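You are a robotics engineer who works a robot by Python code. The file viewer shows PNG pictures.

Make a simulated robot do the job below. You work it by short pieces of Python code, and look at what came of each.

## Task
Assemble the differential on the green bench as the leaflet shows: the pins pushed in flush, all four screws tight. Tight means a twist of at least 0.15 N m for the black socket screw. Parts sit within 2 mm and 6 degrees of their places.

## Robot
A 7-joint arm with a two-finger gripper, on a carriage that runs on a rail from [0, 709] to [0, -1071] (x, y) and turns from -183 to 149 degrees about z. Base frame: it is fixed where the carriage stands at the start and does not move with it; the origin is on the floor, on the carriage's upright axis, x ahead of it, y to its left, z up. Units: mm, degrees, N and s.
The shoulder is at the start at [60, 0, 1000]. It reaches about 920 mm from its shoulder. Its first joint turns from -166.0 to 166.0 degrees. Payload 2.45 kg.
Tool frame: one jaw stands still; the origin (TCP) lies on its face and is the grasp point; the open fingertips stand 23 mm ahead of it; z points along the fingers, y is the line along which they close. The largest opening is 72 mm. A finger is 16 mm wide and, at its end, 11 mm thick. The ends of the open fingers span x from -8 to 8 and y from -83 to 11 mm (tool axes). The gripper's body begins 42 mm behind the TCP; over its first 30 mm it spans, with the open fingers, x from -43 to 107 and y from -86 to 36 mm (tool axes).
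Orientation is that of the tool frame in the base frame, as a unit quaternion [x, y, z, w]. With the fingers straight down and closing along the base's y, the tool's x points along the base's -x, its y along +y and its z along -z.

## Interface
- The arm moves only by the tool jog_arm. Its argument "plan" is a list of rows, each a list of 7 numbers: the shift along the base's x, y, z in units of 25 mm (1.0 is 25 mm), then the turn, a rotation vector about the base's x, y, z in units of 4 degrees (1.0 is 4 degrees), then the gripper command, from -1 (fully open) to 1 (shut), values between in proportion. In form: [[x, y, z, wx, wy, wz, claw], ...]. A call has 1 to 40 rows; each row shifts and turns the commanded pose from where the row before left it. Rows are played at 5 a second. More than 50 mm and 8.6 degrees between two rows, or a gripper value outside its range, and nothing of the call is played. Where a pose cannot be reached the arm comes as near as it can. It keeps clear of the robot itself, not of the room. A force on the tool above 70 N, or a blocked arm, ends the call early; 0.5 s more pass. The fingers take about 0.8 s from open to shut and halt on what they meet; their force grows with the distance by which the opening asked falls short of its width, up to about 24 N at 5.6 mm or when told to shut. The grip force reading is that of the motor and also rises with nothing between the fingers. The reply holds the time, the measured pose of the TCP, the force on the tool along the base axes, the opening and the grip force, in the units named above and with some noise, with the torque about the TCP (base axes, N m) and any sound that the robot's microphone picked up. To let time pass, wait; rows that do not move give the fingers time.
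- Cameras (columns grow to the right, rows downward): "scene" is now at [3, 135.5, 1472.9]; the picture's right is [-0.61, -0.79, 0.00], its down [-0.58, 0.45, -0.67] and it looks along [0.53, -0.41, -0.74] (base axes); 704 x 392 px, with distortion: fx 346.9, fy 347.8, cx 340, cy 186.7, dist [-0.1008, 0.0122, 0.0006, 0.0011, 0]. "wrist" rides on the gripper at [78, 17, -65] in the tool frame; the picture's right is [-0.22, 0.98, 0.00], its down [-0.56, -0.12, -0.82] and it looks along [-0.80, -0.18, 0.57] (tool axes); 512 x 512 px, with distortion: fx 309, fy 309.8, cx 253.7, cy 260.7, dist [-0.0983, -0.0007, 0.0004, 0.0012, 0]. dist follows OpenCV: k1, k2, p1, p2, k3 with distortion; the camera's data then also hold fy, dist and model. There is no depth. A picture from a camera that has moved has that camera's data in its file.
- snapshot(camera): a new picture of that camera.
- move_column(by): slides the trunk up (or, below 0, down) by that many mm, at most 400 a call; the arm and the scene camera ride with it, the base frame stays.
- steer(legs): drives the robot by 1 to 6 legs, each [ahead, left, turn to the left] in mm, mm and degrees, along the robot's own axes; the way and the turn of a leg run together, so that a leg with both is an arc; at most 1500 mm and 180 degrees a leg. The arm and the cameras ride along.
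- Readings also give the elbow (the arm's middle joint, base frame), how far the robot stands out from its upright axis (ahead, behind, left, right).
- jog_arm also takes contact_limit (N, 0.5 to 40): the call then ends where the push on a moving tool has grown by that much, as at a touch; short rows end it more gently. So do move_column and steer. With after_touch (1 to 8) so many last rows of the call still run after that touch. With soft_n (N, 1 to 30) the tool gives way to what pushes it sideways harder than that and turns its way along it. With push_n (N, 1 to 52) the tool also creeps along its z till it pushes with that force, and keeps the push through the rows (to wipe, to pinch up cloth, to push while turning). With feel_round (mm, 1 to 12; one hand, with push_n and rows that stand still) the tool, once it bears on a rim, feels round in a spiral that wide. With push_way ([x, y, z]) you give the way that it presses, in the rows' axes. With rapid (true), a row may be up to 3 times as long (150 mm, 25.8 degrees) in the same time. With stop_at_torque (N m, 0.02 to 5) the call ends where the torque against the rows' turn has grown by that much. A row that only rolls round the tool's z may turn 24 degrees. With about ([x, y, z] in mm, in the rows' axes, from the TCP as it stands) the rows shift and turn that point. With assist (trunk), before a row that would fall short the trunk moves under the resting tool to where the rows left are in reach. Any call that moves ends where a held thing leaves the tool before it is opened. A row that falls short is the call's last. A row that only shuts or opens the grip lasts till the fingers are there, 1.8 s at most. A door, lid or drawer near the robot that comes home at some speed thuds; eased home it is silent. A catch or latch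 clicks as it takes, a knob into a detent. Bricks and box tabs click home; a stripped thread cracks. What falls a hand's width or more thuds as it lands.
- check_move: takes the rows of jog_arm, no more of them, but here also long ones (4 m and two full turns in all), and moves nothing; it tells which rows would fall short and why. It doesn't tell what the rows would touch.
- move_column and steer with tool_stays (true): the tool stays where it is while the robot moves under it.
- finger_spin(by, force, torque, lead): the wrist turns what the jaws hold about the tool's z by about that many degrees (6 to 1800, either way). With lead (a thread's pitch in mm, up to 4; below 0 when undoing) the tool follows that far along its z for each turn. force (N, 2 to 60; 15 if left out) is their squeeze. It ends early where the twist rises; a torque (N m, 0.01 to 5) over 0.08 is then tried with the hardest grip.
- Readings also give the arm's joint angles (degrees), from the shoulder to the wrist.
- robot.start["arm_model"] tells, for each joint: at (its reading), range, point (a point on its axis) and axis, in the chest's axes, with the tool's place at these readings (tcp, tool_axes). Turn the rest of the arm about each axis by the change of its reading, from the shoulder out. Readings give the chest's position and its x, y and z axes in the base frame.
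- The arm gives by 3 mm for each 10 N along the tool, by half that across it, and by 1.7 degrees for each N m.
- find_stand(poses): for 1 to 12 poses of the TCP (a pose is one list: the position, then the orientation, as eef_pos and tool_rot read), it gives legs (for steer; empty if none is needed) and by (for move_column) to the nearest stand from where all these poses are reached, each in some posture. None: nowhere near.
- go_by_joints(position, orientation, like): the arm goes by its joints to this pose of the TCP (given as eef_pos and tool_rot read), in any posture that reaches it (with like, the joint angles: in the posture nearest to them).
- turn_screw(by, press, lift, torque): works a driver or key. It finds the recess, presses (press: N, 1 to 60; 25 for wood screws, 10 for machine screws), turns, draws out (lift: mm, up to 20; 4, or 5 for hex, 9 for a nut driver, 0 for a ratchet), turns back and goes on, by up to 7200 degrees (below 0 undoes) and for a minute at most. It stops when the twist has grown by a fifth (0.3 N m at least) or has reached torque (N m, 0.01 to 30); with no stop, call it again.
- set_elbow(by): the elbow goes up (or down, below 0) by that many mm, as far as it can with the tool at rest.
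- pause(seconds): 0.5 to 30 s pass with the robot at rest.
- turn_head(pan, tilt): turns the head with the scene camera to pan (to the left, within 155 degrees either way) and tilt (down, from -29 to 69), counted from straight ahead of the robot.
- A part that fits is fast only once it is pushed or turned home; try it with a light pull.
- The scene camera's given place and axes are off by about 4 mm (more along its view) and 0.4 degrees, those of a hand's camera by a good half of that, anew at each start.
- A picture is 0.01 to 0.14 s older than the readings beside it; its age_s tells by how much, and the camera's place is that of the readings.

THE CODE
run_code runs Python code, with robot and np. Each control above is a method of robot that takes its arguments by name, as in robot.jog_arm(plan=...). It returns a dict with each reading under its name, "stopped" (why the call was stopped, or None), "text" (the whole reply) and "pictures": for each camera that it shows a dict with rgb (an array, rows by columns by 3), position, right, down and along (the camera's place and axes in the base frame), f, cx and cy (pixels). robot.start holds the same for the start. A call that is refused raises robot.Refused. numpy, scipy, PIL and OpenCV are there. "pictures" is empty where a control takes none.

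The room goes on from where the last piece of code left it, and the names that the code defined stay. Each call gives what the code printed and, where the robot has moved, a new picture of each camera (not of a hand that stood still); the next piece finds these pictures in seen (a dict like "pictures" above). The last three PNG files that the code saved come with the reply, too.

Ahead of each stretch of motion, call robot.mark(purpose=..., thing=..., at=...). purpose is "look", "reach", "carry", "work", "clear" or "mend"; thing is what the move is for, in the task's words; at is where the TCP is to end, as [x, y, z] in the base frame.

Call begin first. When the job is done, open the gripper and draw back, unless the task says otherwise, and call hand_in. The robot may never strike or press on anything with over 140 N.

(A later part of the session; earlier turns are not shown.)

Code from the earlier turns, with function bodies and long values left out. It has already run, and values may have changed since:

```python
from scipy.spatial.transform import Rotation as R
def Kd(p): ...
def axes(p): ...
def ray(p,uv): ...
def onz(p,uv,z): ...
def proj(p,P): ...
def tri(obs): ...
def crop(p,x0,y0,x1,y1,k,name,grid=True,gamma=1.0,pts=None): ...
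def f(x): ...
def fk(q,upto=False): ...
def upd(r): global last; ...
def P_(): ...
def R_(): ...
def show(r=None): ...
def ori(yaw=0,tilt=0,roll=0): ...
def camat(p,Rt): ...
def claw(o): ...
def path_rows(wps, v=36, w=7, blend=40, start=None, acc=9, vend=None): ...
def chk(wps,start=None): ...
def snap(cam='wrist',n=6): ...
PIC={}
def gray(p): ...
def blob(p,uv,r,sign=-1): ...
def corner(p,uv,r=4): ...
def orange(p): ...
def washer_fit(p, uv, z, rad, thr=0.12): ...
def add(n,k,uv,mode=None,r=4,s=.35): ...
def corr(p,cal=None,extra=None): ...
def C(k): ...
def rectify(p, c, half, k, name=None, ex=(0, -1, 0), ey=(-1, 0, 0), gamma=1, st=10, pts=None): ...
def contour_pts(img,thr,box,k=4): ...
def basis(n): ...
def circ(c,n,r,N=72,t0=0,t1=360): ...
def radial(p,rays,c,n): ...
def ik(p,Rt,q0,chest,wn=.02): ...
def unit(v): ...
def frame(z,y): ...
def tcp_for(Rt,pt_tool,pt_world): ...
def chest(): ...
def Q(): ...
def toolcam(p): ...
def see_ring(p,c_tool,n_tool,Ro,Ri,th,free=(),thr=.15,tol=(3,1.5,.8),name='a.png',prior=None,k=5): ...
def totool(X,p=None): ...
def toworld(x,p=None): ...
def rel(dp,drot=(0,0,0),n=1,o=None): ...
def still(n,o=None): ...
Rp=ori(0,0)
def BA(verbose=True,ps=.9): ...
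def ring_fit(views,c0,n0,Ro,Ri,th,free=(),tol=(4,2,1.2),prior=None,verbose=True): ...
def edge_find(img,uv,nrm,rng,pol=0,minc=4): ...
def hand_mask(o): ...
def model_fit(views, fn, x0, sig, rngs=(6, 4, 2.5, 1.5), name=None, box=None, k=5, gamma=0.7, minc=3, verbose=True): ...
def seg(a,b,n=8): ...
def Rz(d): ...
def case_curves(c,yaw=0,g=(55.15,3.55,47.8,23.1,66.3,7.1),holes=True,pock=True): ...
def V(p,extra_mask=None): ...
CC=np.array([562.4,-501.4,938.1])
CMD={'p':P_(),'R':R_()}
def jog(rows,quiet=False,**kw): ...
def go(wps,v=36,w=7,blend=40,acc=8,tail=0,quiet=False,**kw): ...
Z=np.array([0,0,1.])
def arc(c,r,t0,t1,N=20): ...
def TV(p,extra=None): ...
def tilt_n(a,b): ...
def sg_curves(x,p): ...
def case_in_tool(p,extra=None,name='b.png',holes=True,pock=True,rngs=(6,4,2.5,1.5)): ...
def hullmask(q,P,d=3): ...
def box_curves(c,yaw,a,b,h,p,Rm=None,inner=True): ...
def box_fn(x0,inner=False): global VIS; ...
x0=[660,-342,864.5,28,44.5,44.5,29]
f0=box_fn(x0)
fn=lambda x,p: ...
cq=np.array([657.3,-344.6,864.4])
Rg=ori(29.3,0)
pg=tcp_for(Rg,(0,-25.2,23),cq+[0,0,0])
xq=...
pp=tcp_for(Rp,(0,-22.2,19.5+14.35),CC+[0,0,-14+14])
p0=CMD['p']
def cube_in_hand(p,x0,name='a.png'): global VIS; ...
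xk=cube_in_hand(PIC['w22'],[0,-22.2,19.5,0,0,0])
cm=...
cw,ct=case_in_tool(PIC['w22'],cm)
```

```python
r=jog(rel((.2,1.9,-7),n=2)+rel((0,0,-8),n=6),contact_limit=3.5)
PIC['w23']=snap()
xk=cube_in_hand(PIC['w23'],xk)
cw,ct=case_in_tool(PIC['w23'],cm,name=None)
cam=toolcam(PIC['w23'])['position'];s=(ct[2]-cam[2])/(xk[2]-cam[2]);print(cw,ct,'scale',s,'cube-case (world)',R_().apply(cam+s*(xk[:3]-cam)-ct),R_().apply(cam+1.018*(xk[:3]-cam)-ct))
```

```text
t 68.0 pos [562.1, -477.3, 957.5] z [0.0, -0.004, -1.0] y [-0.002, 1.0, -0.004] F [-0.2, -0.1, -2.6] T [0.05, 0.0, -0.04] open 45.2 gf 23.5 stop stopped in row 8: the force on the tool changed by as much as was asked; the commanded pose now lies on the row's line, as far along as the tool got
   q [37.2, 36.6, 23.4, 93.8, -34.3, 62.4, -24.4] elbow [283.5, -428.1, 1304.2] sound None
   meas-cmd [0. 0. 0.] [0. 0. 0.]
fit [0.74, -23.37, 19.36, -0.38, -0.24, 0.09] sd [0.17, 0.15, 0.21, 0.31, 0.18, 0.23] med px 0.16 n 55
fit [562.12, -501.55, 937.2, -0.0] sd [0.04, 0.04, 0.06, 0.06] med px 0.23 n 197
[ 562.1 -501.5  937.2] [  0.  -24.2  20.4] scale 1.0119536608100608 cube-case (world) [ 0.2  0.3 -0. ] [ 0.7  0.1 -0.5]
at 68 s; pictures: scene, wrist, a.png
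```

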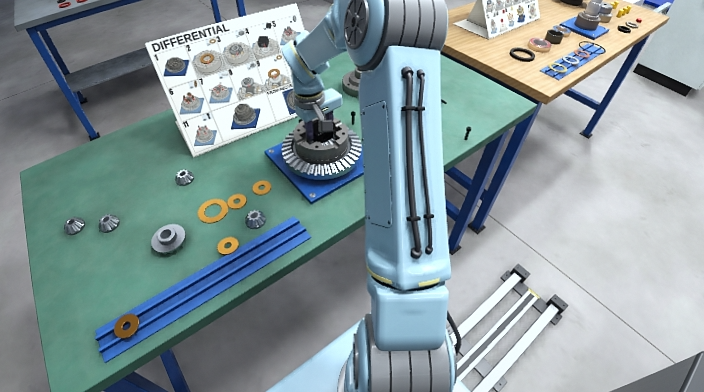

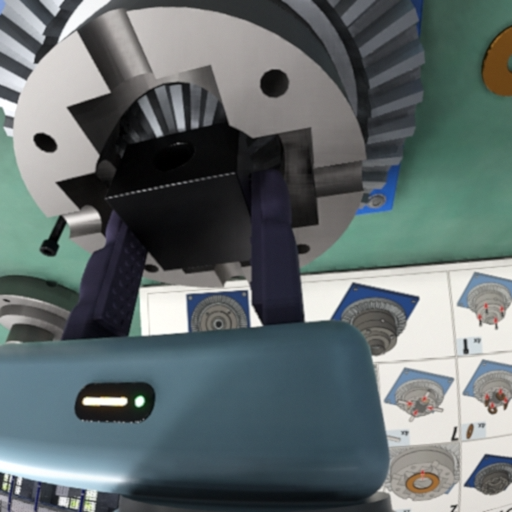

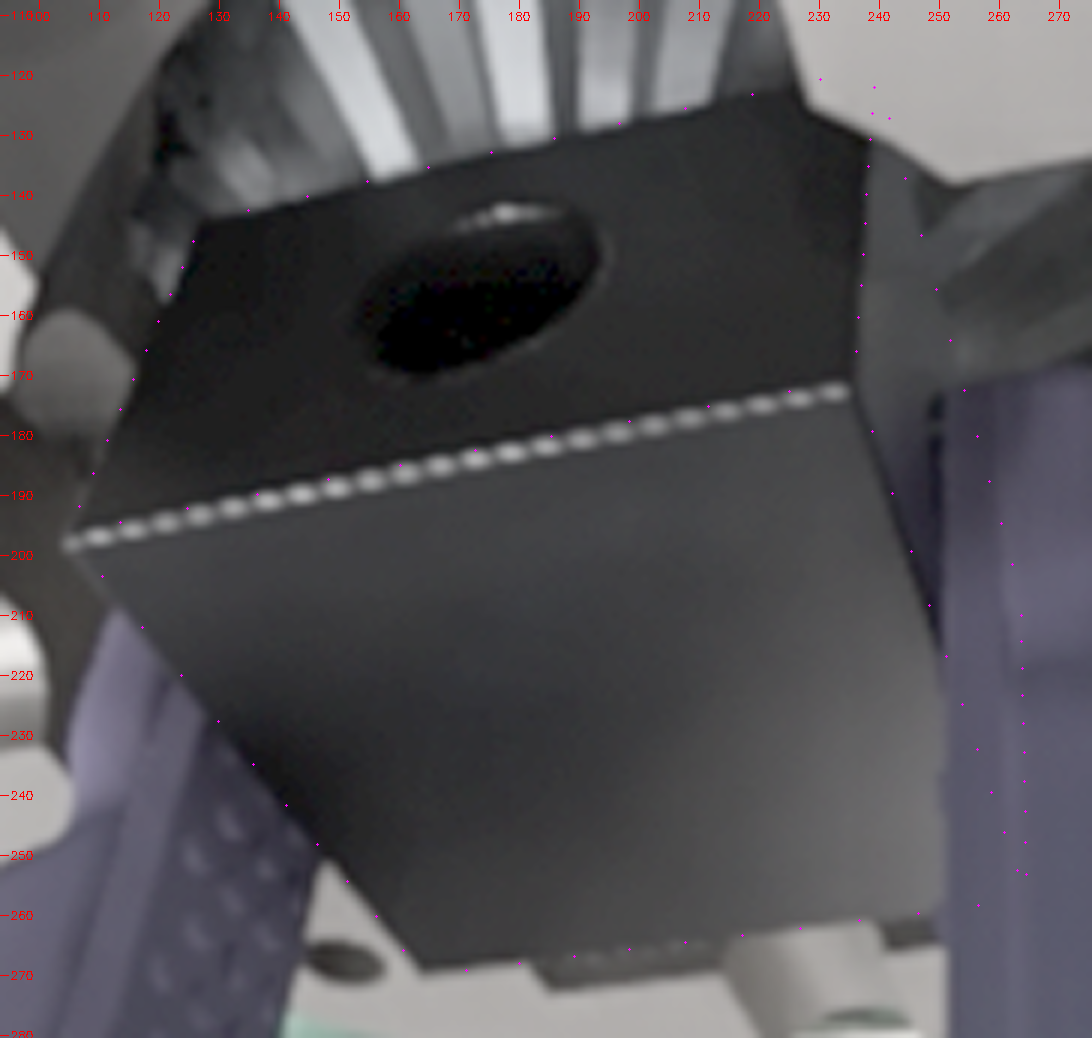

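```python
robot.mark(purpose='clear',thing='cross block',at=[562,-475,1000])
r=jog(still(3,53)+rel((0,3,2),o=53)+rel((0,0,40),n=3,o=53)+still(1,53))
PIC['w24']=snap()
cw,ct=case_in_tool(PIC['w24'],hullmask(C(PIC['w24']),[CC+np.array([a,b,c]) for a in(-23,23) for b in(-23,23) for c in(-14,15)]),name=None)
def cube_in_case(p,cw,name='a.png',mask=None):
    x=model_fit([V(p,mask)],lambda x,pp:box_fn([*cw,0,45.05,45.05,29],True)([x[0],x[1],cw[2],x[2],45.05,45.05,29],pp),[cw[0],cw[1],0],[2,2,2],name=name,k=6,gamma=.5,rngs=(4,3,2,1.5))
    print('cube off',x[:2]-cw[:2],'yaw',x[2]);return x
cube_in_case(PIC['w24'],cw)
PN={}
for n,a,b in [('P1',(71.5,221),(182.7,168.2)),('P2',(106,218.2),(216.3,165.8)),('P3',(182.5,173),(278,129.5)),('P4',(254,214.5),(352.2,161.2))]:
    PN[n]=tri([(C('s1'),a),(C('S0'),b)])[0];print(n,PN[n])
print(tri([(C('s1'),(106,218.2)),(C('S0'),(216.3,165.8)),(C(PIC['w11']),(226.6,298))]),tri([(C('s1'),(182.5,173)),(C('S0'),(278,129.5)),(C(PIC['w21']),(409.5,289))]))
crop(PIC['w21'],360,235,450,310,12,'b.png')
```

```text
t 70.1 pos [561.4, -473.0, 999.3] z [0.0, -0.004, -1.0] y [-0.002, 1.0, -0.004] F [1.2, 1.1, 0.8] T [0.04, 0.02, 0.01] open 53.1 gf 0.0 stop None
   q [37.1, 33.4, 23.8, 91.1, -34.3, 69.0, -27.9] elbow [269.5, -416.7, 1318.5] sound None
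   meas-cmd [-0.7  1.3 -0.2] [0. 0. 0.]
fit [563.11, -501.34, 936.77, -0.01] sd [0.05, 0.04, 0.09, 0.06] med px 0.19 n 208
fit [563.19, -499.56, 0.01] sd [0.06, 0.06, 0.16] med px 0.14 n 77
cube off [0.1 1.8] yaw 0.013441513207066748
P1 [731.1  84.2 872.1]
P2 [685.8  11.9 872.2]
P3 [ 713.8 -184.5  871.4]
P4 [ 489.7 -267.   870.5]
(array([688.8,  11.6, 868.3]), [[0.9, 0.4], [-0.1, 0.2], [1.0, 2.2]]) (array([ 714.7, -184.8,  870.3]), [[0.2, 0.2], [-0.1, -0.0], [-0.1, 0.6]])
at 70 s; pictures: scene, wrist, a.png, b.png
```

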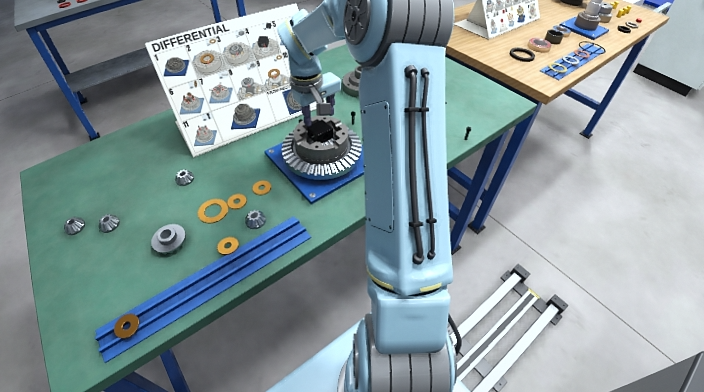

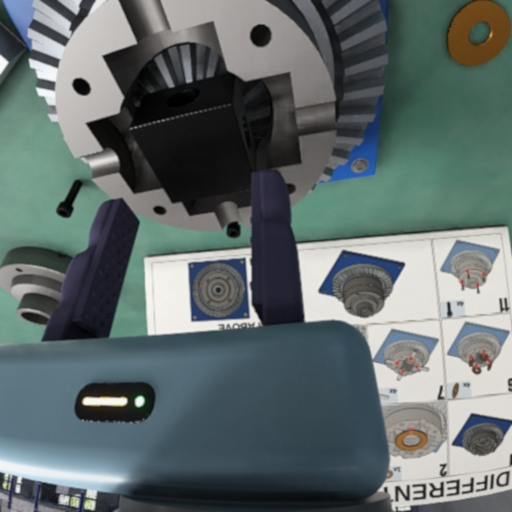

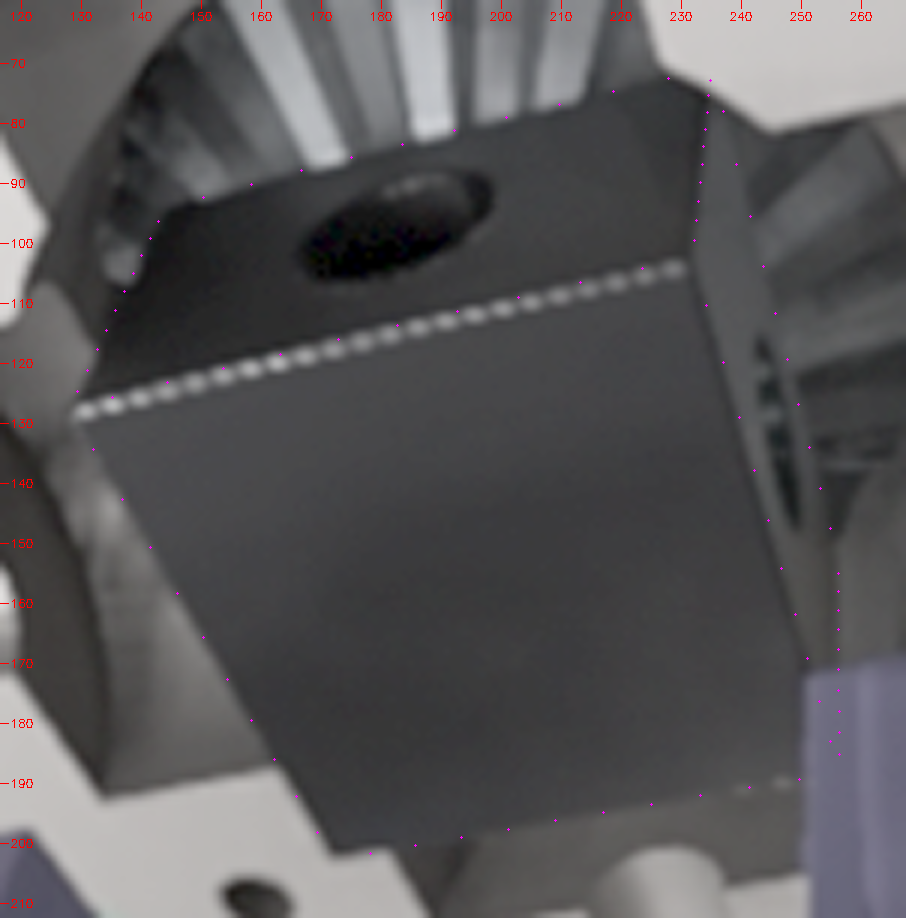

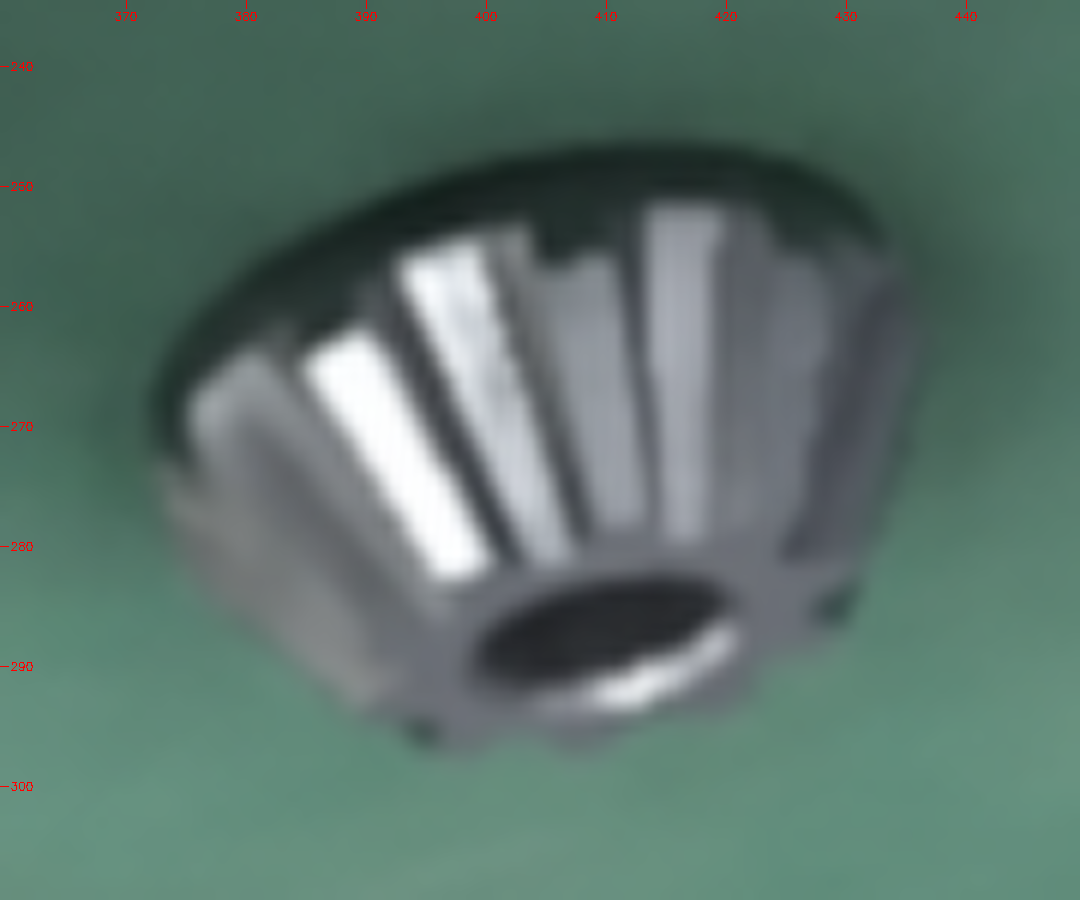

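```python
AL=53.
def pick_pose(c,yaw,al=AL,gap=2.5,rad=22.4,hc=.5,zb=850.2):
    Rt=ori(yaw,-al);h=-Rz(yaw).apply([1,0,0])
    return tcp_for(Rt,(-8,-rad-gap,23),np.array([c[0],c[1],zb])+h*hc),Rt
def place_pose(yaw,back,height,al=AL,rad=22.4,hc=.5,lat=0,c=None):
    Rt=ori(yaw,90-al);d=Rz(yaw).apply([1,0,0])
    return tcp_for(Rt,(-8,-rad,23),(CC if c is None else c)+d*back+Rz(yaw).apply([0,lat,0])+[0,0,height-hc]),Rt
def track(poses,q=None,ch=None):
    q=Q() if q is None else q;ch=chest() if ch is None else ch;p0,r0=CMD['p'],CMD['R']
    for p,r in poses:
        n=int(max(np.linalg.norm(p-p0)/40,np.degrees((r*r0.inv()).magnitude())/10))+1;em=0
        for t in np.arange(1,n+1)/n:
            q,e=ik(p0+(p-p0)*t,R.from_rotvec((r*r0.inv()).as_rotvec()*t)*r0,q,ch);em=max(em,e)
        P=fk(q,True)[2]+ch
        print(np.round(p),np.round(q),'err',round(em,1),'elbow',np.round(P[3]),'wrist',np.round(P[5]));p0,r0=p,r
    return q
track([pick_pose(PN['P4'],0),place_pose(0,45.5,12),pick_pose(PN['P3'],90),place_pose(90,45.5,12),pick_pose(PN['P2'],170),place_pose(180,45.5,12)]);print()
track([pick_pose(PN['P4'],0),place_pose(0,45.5,12),pick_pose(PN['P1'],-90),place_pose(-90,45.5,12),pick_pose(PN['P2'],-160),place_pose(-180,45.5,12)]);
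```

```text
[ 503. -242.  870.] [  6.  56.  16.  86. -43. 114. -26.] err 0.0 elbow [ 414. -304. 1199.] wrist [ 648. -242.  980.]
[ 588. -479.  963.] [ 50.  33.  32. 112. -10.   7. -20.] err 0.0 elbow [ 234. -451. 1323.] wrist [ 478. -479. 1108.]
[ 689. -171.  870.] [-25.  66.  -9.  58. -71.  98. -84.] err 0.0 elbow [ 412. -116. 1127.] wrist [689. -26. 980.]
[ 540. -476.  963.] [  54.   46.   35.   88.  -14.   82. -143.] err 0.0 elbow [ 261. -514. 1261.] wrist [ 540. -585. 1108.]
[669. -10. 870.] [-63.  63. -51.  96. -23.  -3. -97.] err 0.0 elbow [ 256.   43. 1161.] wrist [526.  15. 980.]
[ 537. -524.  963.] [  61.   60.   72.   93.  -90.  108. -172.] err 100.5 elbow [ 262. -571. 1194.] wrist [ 568. -485. 1116.]

[ 503. -242.  870.] [  6.  56.  16.  86. -43. 114. -26.] err 0.0 elbow [ 414. -304. 1199.] wrist [ 648. -242.  980.]
[ 588. -479.  963.] [ 50.  33.  32. 112. -10.   7. -20.] err 0.0 elbow [ 234. -451. 1323.] wrist [ 478. -479. 1108.]
[756.  71. 870.] [-13.  79.  12.  29.  23.  76.  66.] err 0.0 elbow [ 451. -174. 1042.] wrist [756. -74. 980.]
[ 585. -527.  963.] [ -7.  42. -34.  94. -33.  45.  76.] err 0.0 elbow [ 355. -261. 1279.] wrist [ 585. -417. 1108.]
[682. -16. 870.] [ -9.  51.  22. 100.  36. -31. 151.] err 0.0 elbow [ 391. -211. 1227.] wrist [546. -66. 980.]
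[ 537. -524.  963.] [ 13.  51. -21.  69. -40. 116. 111.] err 0.0 elbow [ 388. -363. 1225.] wrist [ 646. -524. 1108.]
at 70 s; pictures: none, as the robot has not moved
```

```python
pg,Rg=pick_pose(PN['P4'],0)
wps=[((535,-350,1000),ori(0,-25),53),(pg+[0,-8,75],Rg,53),(pg+[0,0,16],Rg,53)]
wps[-1]=(pg+[0,0,20],Rg,53)
print(chk(wps))
robot.mark(purpose='reach',thing='pinion',at=pg.tolist())
r=go(wps,v=30,tail=1)
PIC['w25']=snap();PIC['s25']=snap('scene')
crop(PIC['w25'],80,80,300,280,6,'a.png',gamma=.7);crop(PIC['s25'],200,110,360,260,7,'b.png')
```

```text
every row is in reach
t 73.4 pos [502.9, -242.8, 890.5] z [-0.798, 0.004, -0.602] y [0.002, 1.0, 0.004] F [-0.3, 0.0, -0.2] T [0.01, 0.02, -0.02] open 53.1 gf 0.1 stop None
   q [8.9, 54.1, 20.2, 86.1, -46.0, 116.7, -24.7] elbow [408.1, -318.9, 1209.7] sound None
   meas-cmd [ 0.2 -0.7  0.1] [ 0.2 -0.  -0.1]
at 73 s; pictures: scene, wrist, a.png, b.png
```

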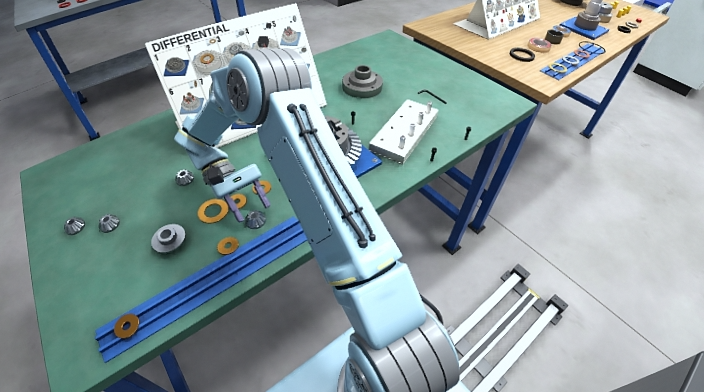

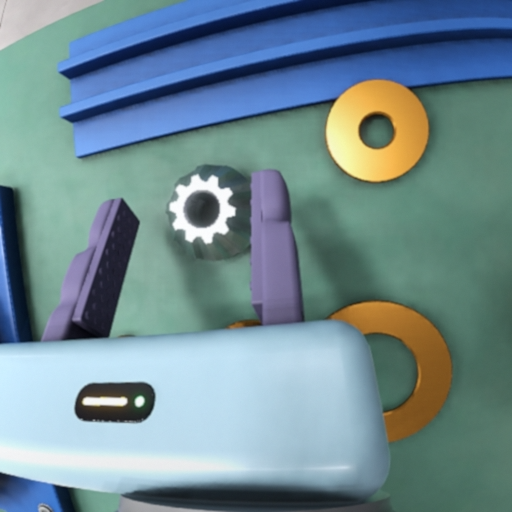

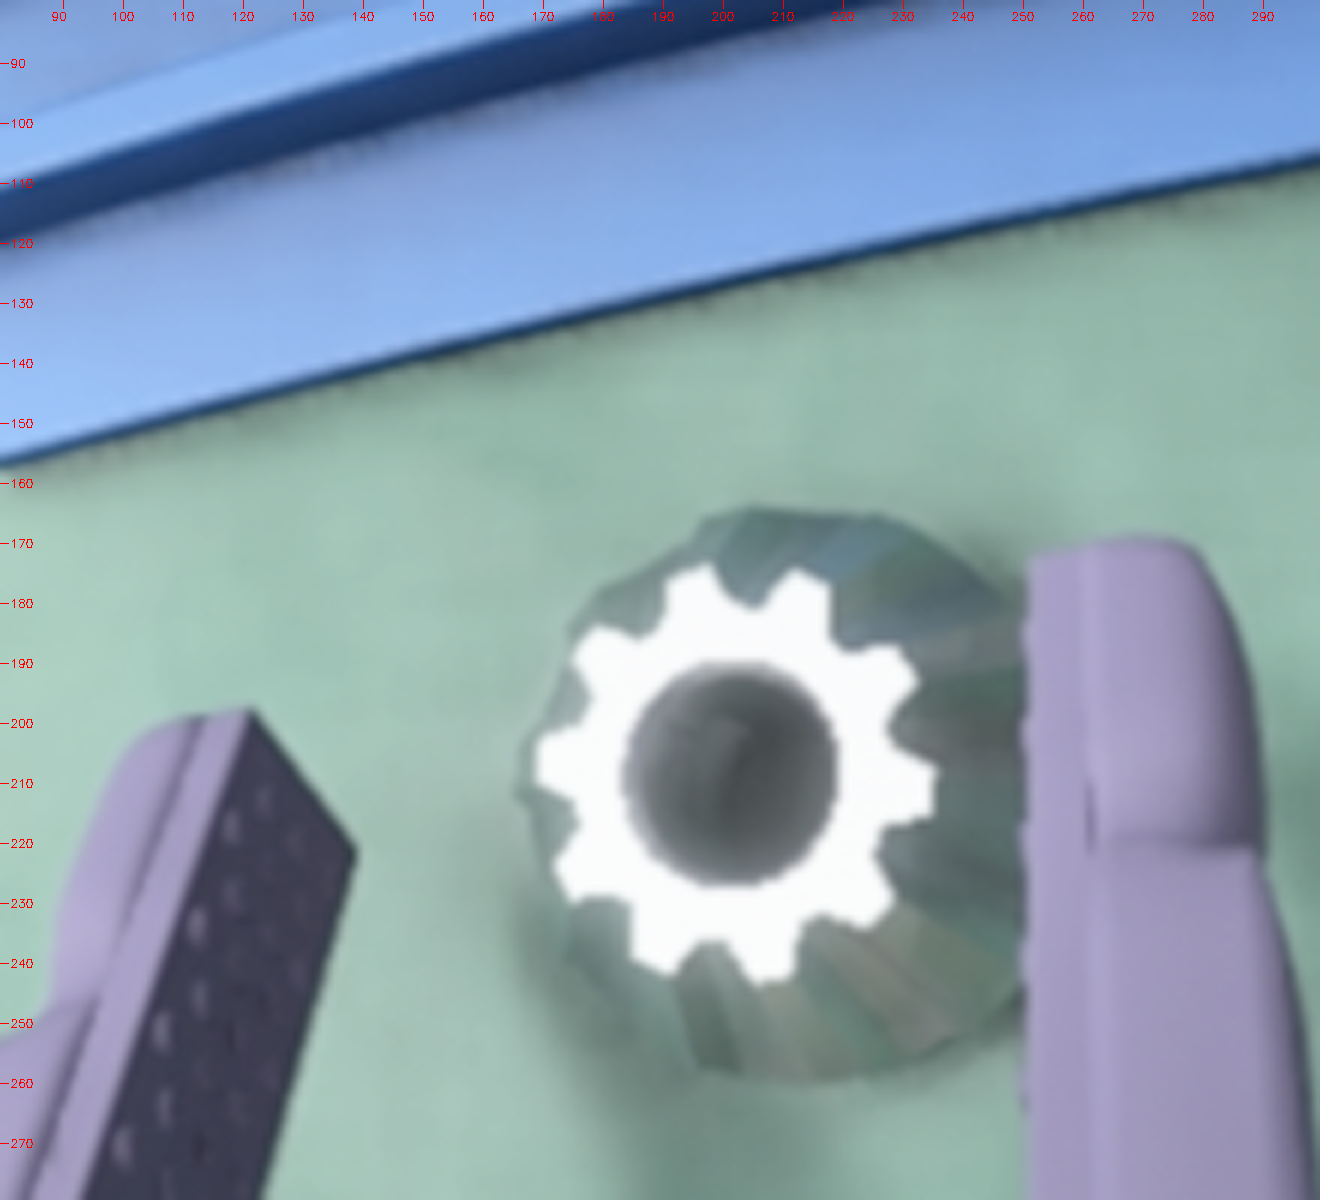

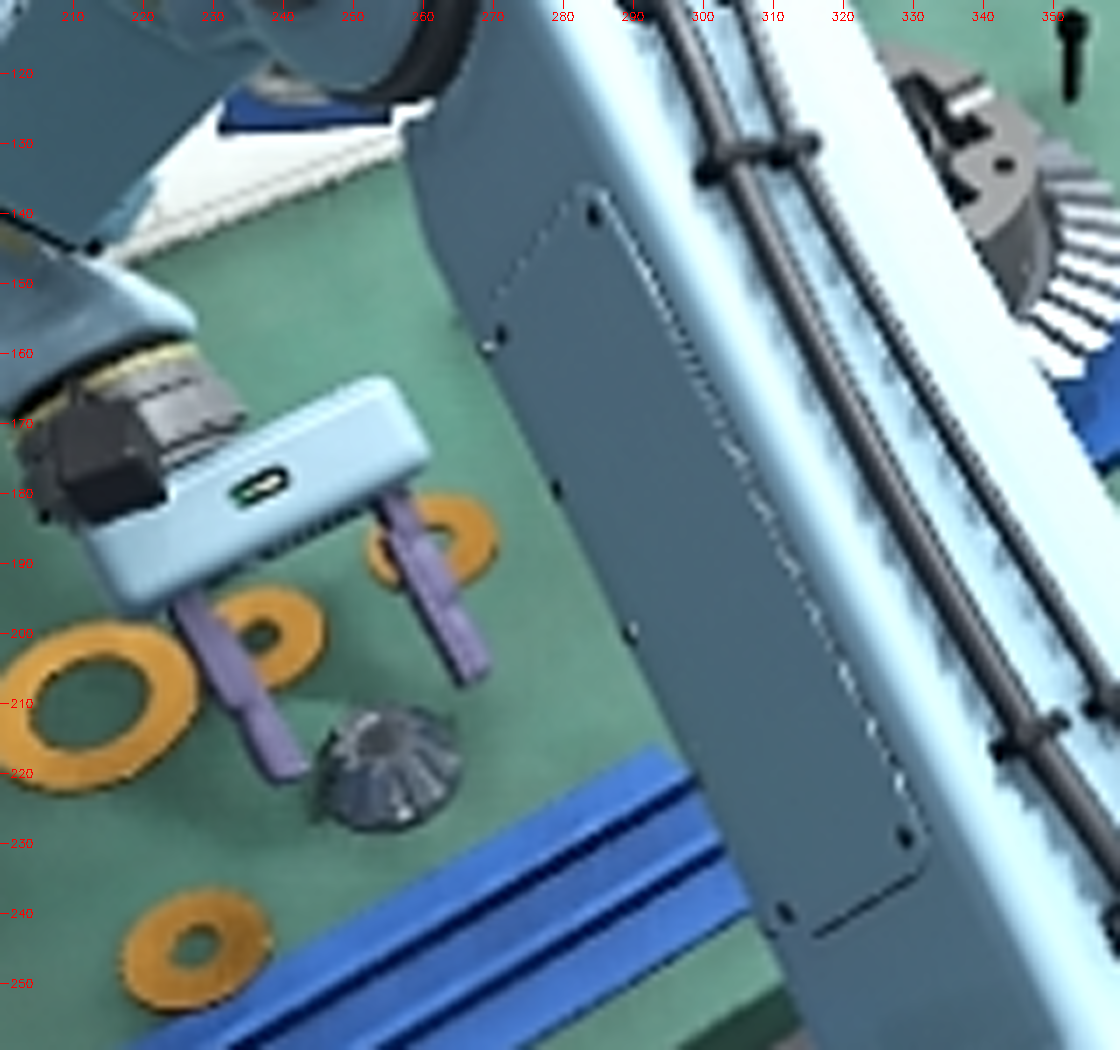

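```python
q=V(PIC['w25'])
def pin_on_bench(p,c0,name='a.png',zt=871.2):
    q=V(p)
    x=model_fit([q],lambda x,pp:[(circ([x[0],x[1],zt],Z,x[2],48),0)],[c0[0],c0[1],7.8],[4,4,.6],rngs=(8,5,3,1.5),minc=8,verbose=True)
    if name: 
        uv=proj(q,[x[0],x[1],zt]);crop(q,uv[0]-75,uv[1]-75,uv[0]+75,uv[1]+75,7,name,gamma=.7,pts=proj(q,np.vstack([circ([x[0],x[1],zt],Z,x[2],48),circ([x[0],x[1],854],Z,22.3)])))
    return np.array([x[0],x[1],zt])
c=pin_on_bench(PIC['w25'],PN['P4'])
cw_,nw_,d_=ring_fit([(q,contour_pts(orange(q),.2,(318,70,440,190)))],np.array([465.5,-187,852.5]),(0,0,1),22.3,7.2,1.5,free=('Ro','Ri'),prior=[5,5,.3,.3,.3,.005,.005,.005],tol=(3,1.5,.7))
crop(PIC['w25'],310,60,450,200,7,'b.png')
pg2,_=pick_pose(c,0);print(pg2-P_(),pg2-CMD['p'])
```

```text
fit [489.16, -265.88, 7.76] sd [0.06, 0.06, 0.04] med px 0.14 n 48
ring c [464.57, -188.22, 852.5] n [0.098, -0.013, 0.995] Ro,Ri,th [22.27, 7.19, 1.5] rms 0.22 1701 1981
[ -0.7   1.8 -20.1] [ -0.5   1.2 -20. ]
at 73 s; pictures: a.png, b.png
```

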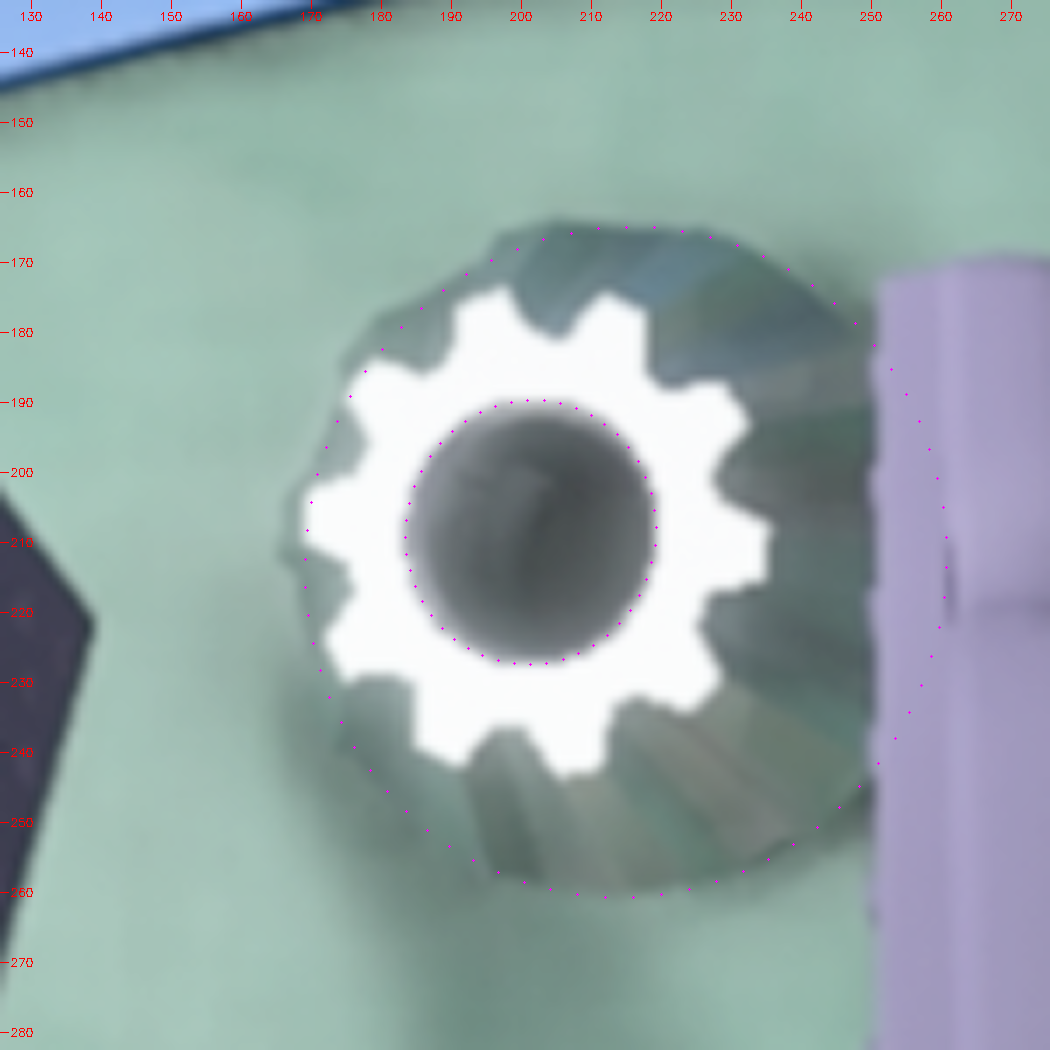

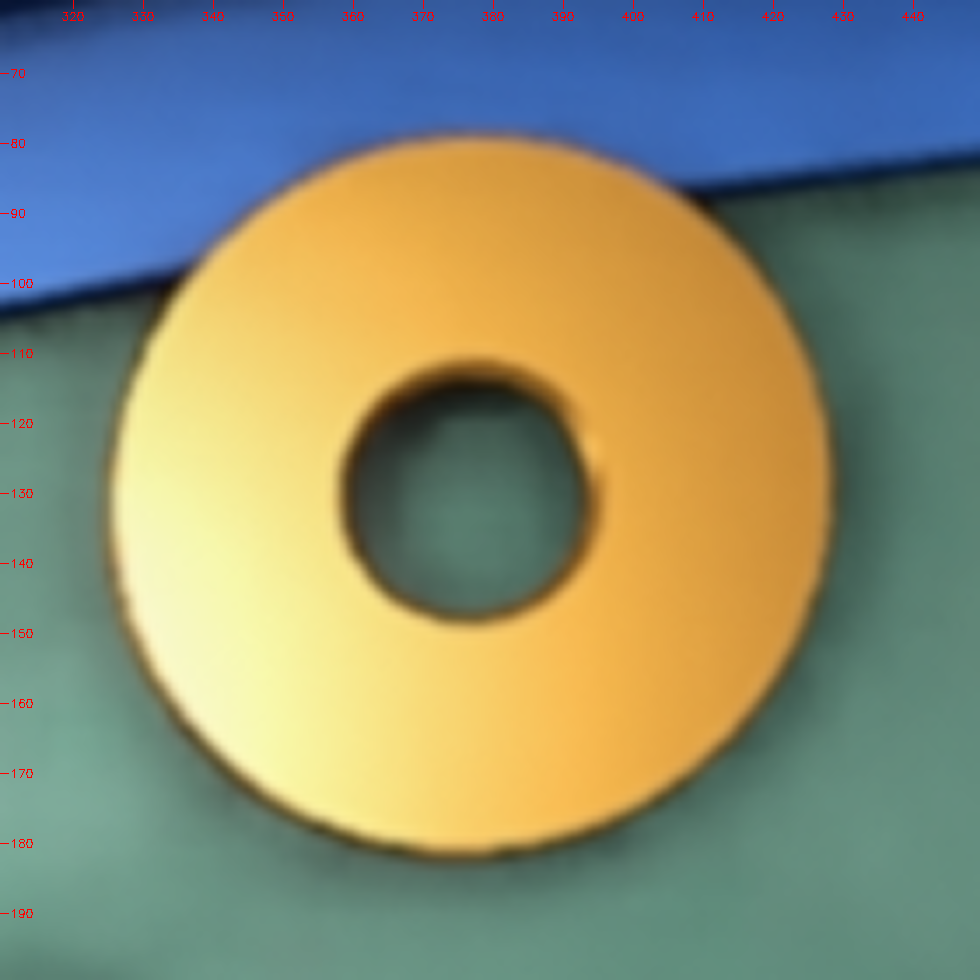

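```python
r=jog(rel((-.6,2.2,-14),n=3)+rel((0,0,-9),n=7),contact_limit=2.5)
PIC['w26']=snap()
c=pin_on_bench(PIC['w26'],c)
cor=toworld((-8,0,23));print('corner',cor,'pinion',c,cor-c)
```

```text
t 75.9 pos [503.1, -238.5, 871.4] z [-0.798, 0.002, -0.602] y [0.001, 1.0, 0.002] F [0.0, 0.0, 1.4] T [-0.02, -0.01, 0.03] open 53.1 gf 0.0 stop stopped in row 10: the force on the tool changed by as much as was asked; the commanded pose now lies on the row's line, as far along as the tool got
   q [8.4, 56.0, 19.9, 85.9, -44.9, 114.0, -23.1] elbow [415.3, -314.5, 1198.3] sound None
   meas-cmd [0. 0. 0.] [0. 0. 0.]
fit [489.0, -265.11, 7.82] sd [0.05, 0.06, 0.04] med px 0.12 n 48
corner [ 489.6 -238.5  851.2] pinion [ 489.  -265.1  871.2] [  0.6  26.7 -20. ]
at 76 s; pictures: scene, wrist, a.png
```

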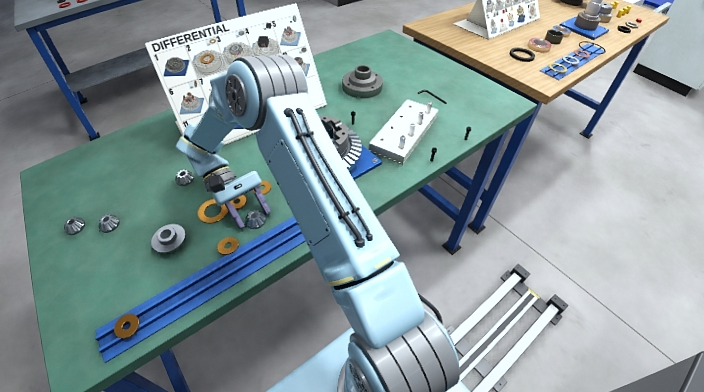

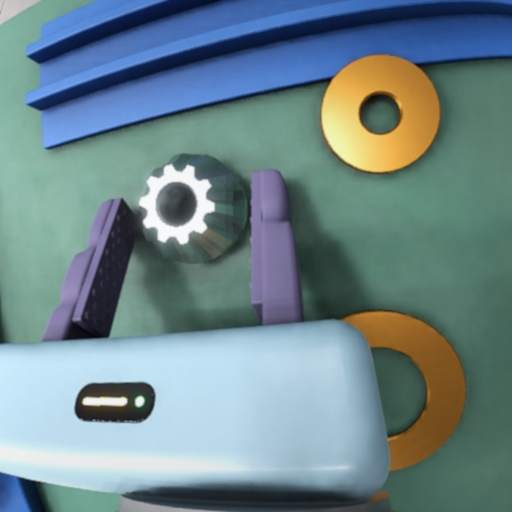

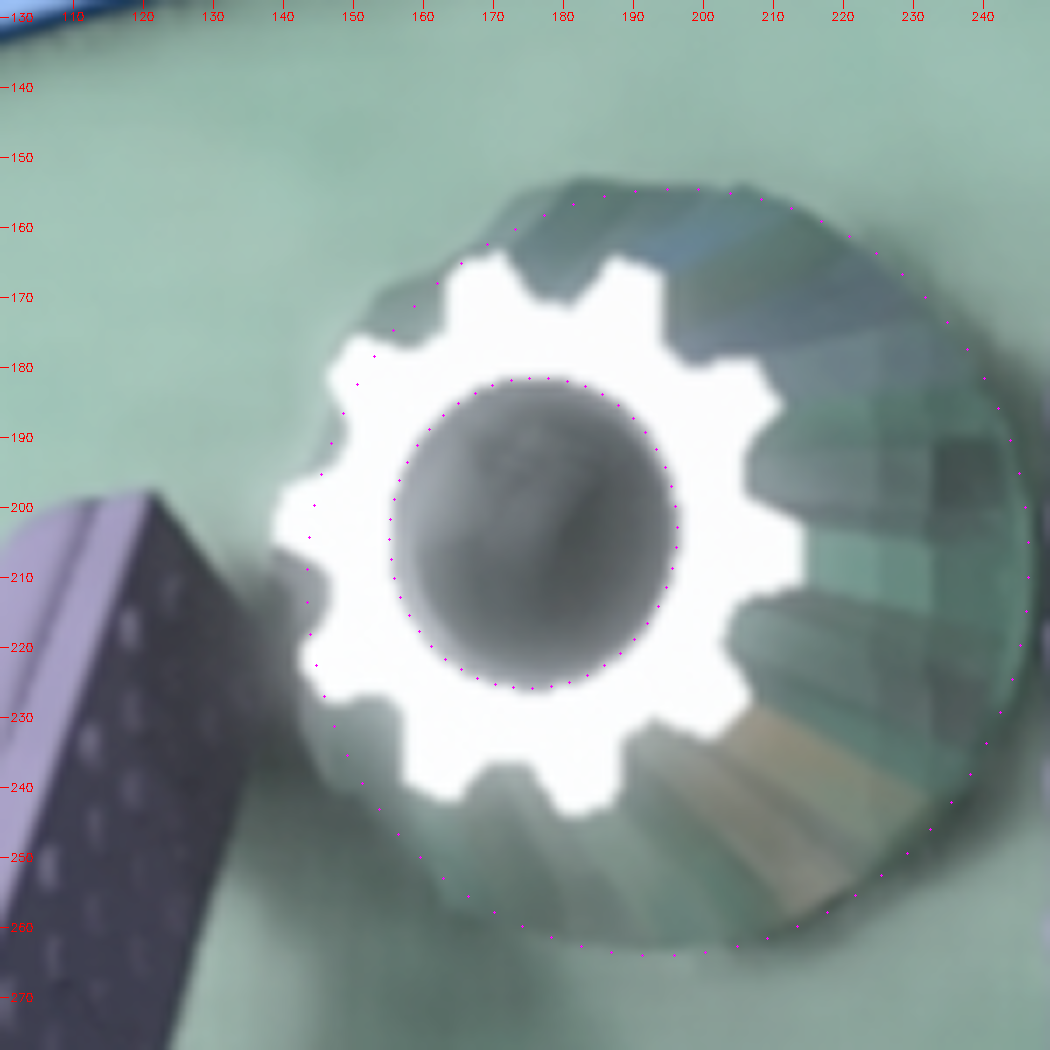

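```python
r=jog(still(1,48)+still(1,44)+still(3,37))
robot.mark(purpose='carry',thing='pinion',at=place_pose(0,45.5,12)[0].tolist())
r=go([(CMD['p']+[0,0,25],None,None)],v=12,acc=5,tail=1)
PIC['w27']=snap()
sa,ca=np.sin(np.radians(AL)),np.cos(np.radians(AL))
aT=np.array([sa,0,-ca]);hT=np.array([ca,0,sa]);yT=np.array([0,1.,0]);COR=np.array([-8,0,23.])
def inhand(c): d=np.array(c)-COR;return np.array([d@aT,d@hT,d@yT])
def pin_in_hand(p,name='a.png',x0=(20.5,0,-23.2,0,0)):
    q=TV(p)
    def fn(x,pp):
        n=unit(aT+x[3]*hT+x[4]*yT);c=COR+x[0]*aT+x[1]*hT+x[2]*yT
        return [(circ(c,n,7.8,48),0)]
    x=model_fit([q],fn,x0,[1.5,3,2,.06,.03],rngs=(8,5,3,1.5),minc=8)
    n=unit(aT+x[3]*hT+x[4]*yT);c=COR+x[0]*aT+x[1]*hT+x[2]*yT
    if name: crop(q,120,125,290,285,7,name,gamma=.7,pts=proj(q,np.vstack([circ(c,n,7.8,48),circ(c-n*17.5,n,22.4)])))
    return x
pin_in_hand(PIC['w27'])
```

```text
t 77.4 pos [503.6, -238.2, 871.4] z [-0.798, 0.0, -0.602] y [0.0, 1.0, 0.0] F [-0.2, 0.4, 0.4] T [0.03, -0.01, 0.02] open 43.8 gf 22.9 stop None
   q [8.3, 56.1, 19.9, 85.8, -45.0, 114.1, -23.1] elbow [415.3, -314.5, 1198.3] sound None
   meas-cmd [0.5 0.3 0. ] [-0.1 -0.   0.1]
t 78.6 pos [502.0, -238.5, 896.5] z [-0.798, 0.002, -0.602] y [0.001, 1.0, 0.002] F [0.7, 0.3, -1.7] T [0.02, -0.03, -0.02] open 43.8 gf 23.2 stop None
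   q [8.5, 53.4, 20.0, 86.1, -46.0, 117.3, -25.1] elbow [406.8, -315.1, 1212.3] sound None
   meas-cmd [-1.1  0.   0.1] [0. 0. 0.]
fit [22.21, -0.07, -21.46, -0.0, 0.01] sd [0.62, 0.13, 0.23, 0.03, 0.02] med px 0.11 n 48
at 79 s; pictures: scene, wrist, a.png
```

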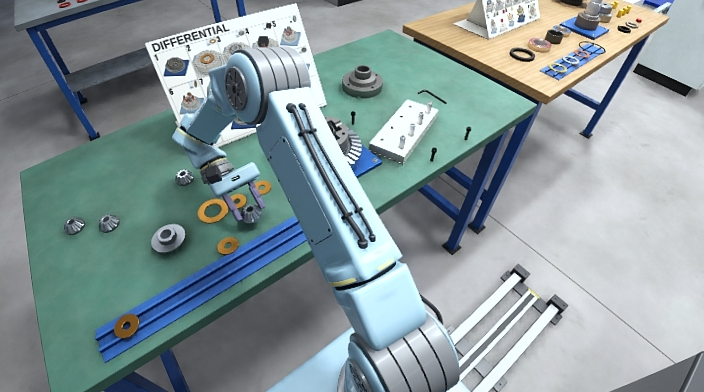

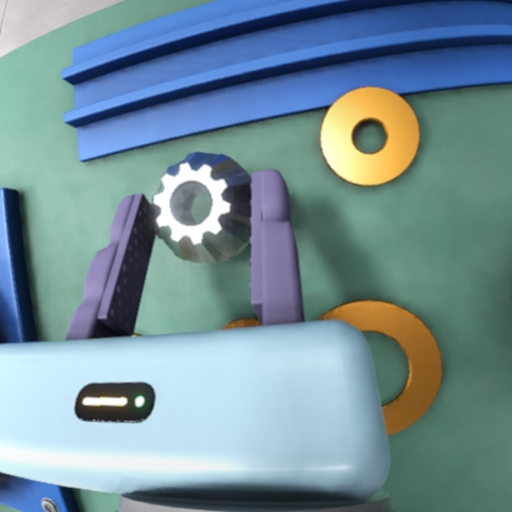

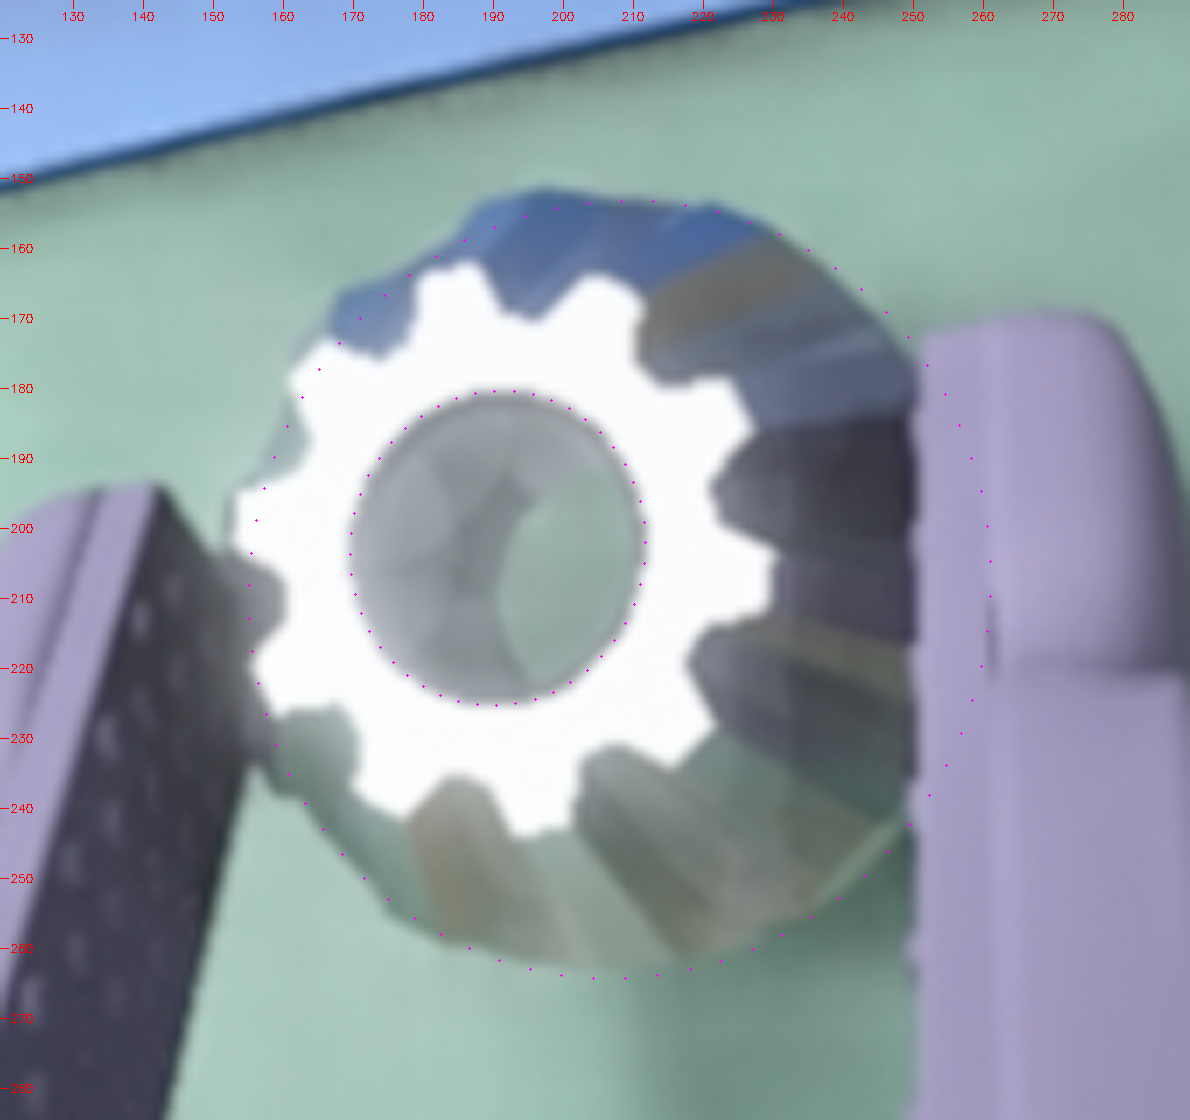

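```python
pp,Rq=place_pose(0,45.7,36,rad=21.9,hc=0)
wps=[((530,-290,985),ori(0,-25),None),(pp+[-5,25,40],ori(0,32),None),(pp,Rq,None)]
print(chk(wps))
r=go(wps,v=28,w=6,acc=6,tail=2)
PIC['w28']=snap();PIC['s28']=snap('scene')
x=pin_in_hand(PIC['w28'])
crop(PIC['w28'],0,0,400,330,3.3,'b.png',gamma=.7);crop(PIC['s28'],270,60,380,170,9,'c.png')
```

```text
every row is in reach
t 83.1 pos [588.5, -483.3, 988.1] z [0.599, 0.001, -0.8] y [0.001, 1.0, 0.003] F [0.2, 0.1, -1.6] T [0.03, 0.04, -0.04] open 43.8 gf 23.6 stop None
   q [52.0, 30.8, 34.7, 110.0, -10.5, 11.7, -22.3] elbow [223.8, -443.1, 1330.5] sound None
   meas-cmd [ 0.6 -3.8  0.4] [ 0.1  0.2 -0.1]
fit [19.75, 0.93, -22.33, -0.07, -0.01] sd [0.71, 0.15, 0.27, 0.04, 0.03] med px 0.15 n 40
at 83 s; pictures: scene, wrist, a.png, b.png, c.png
```

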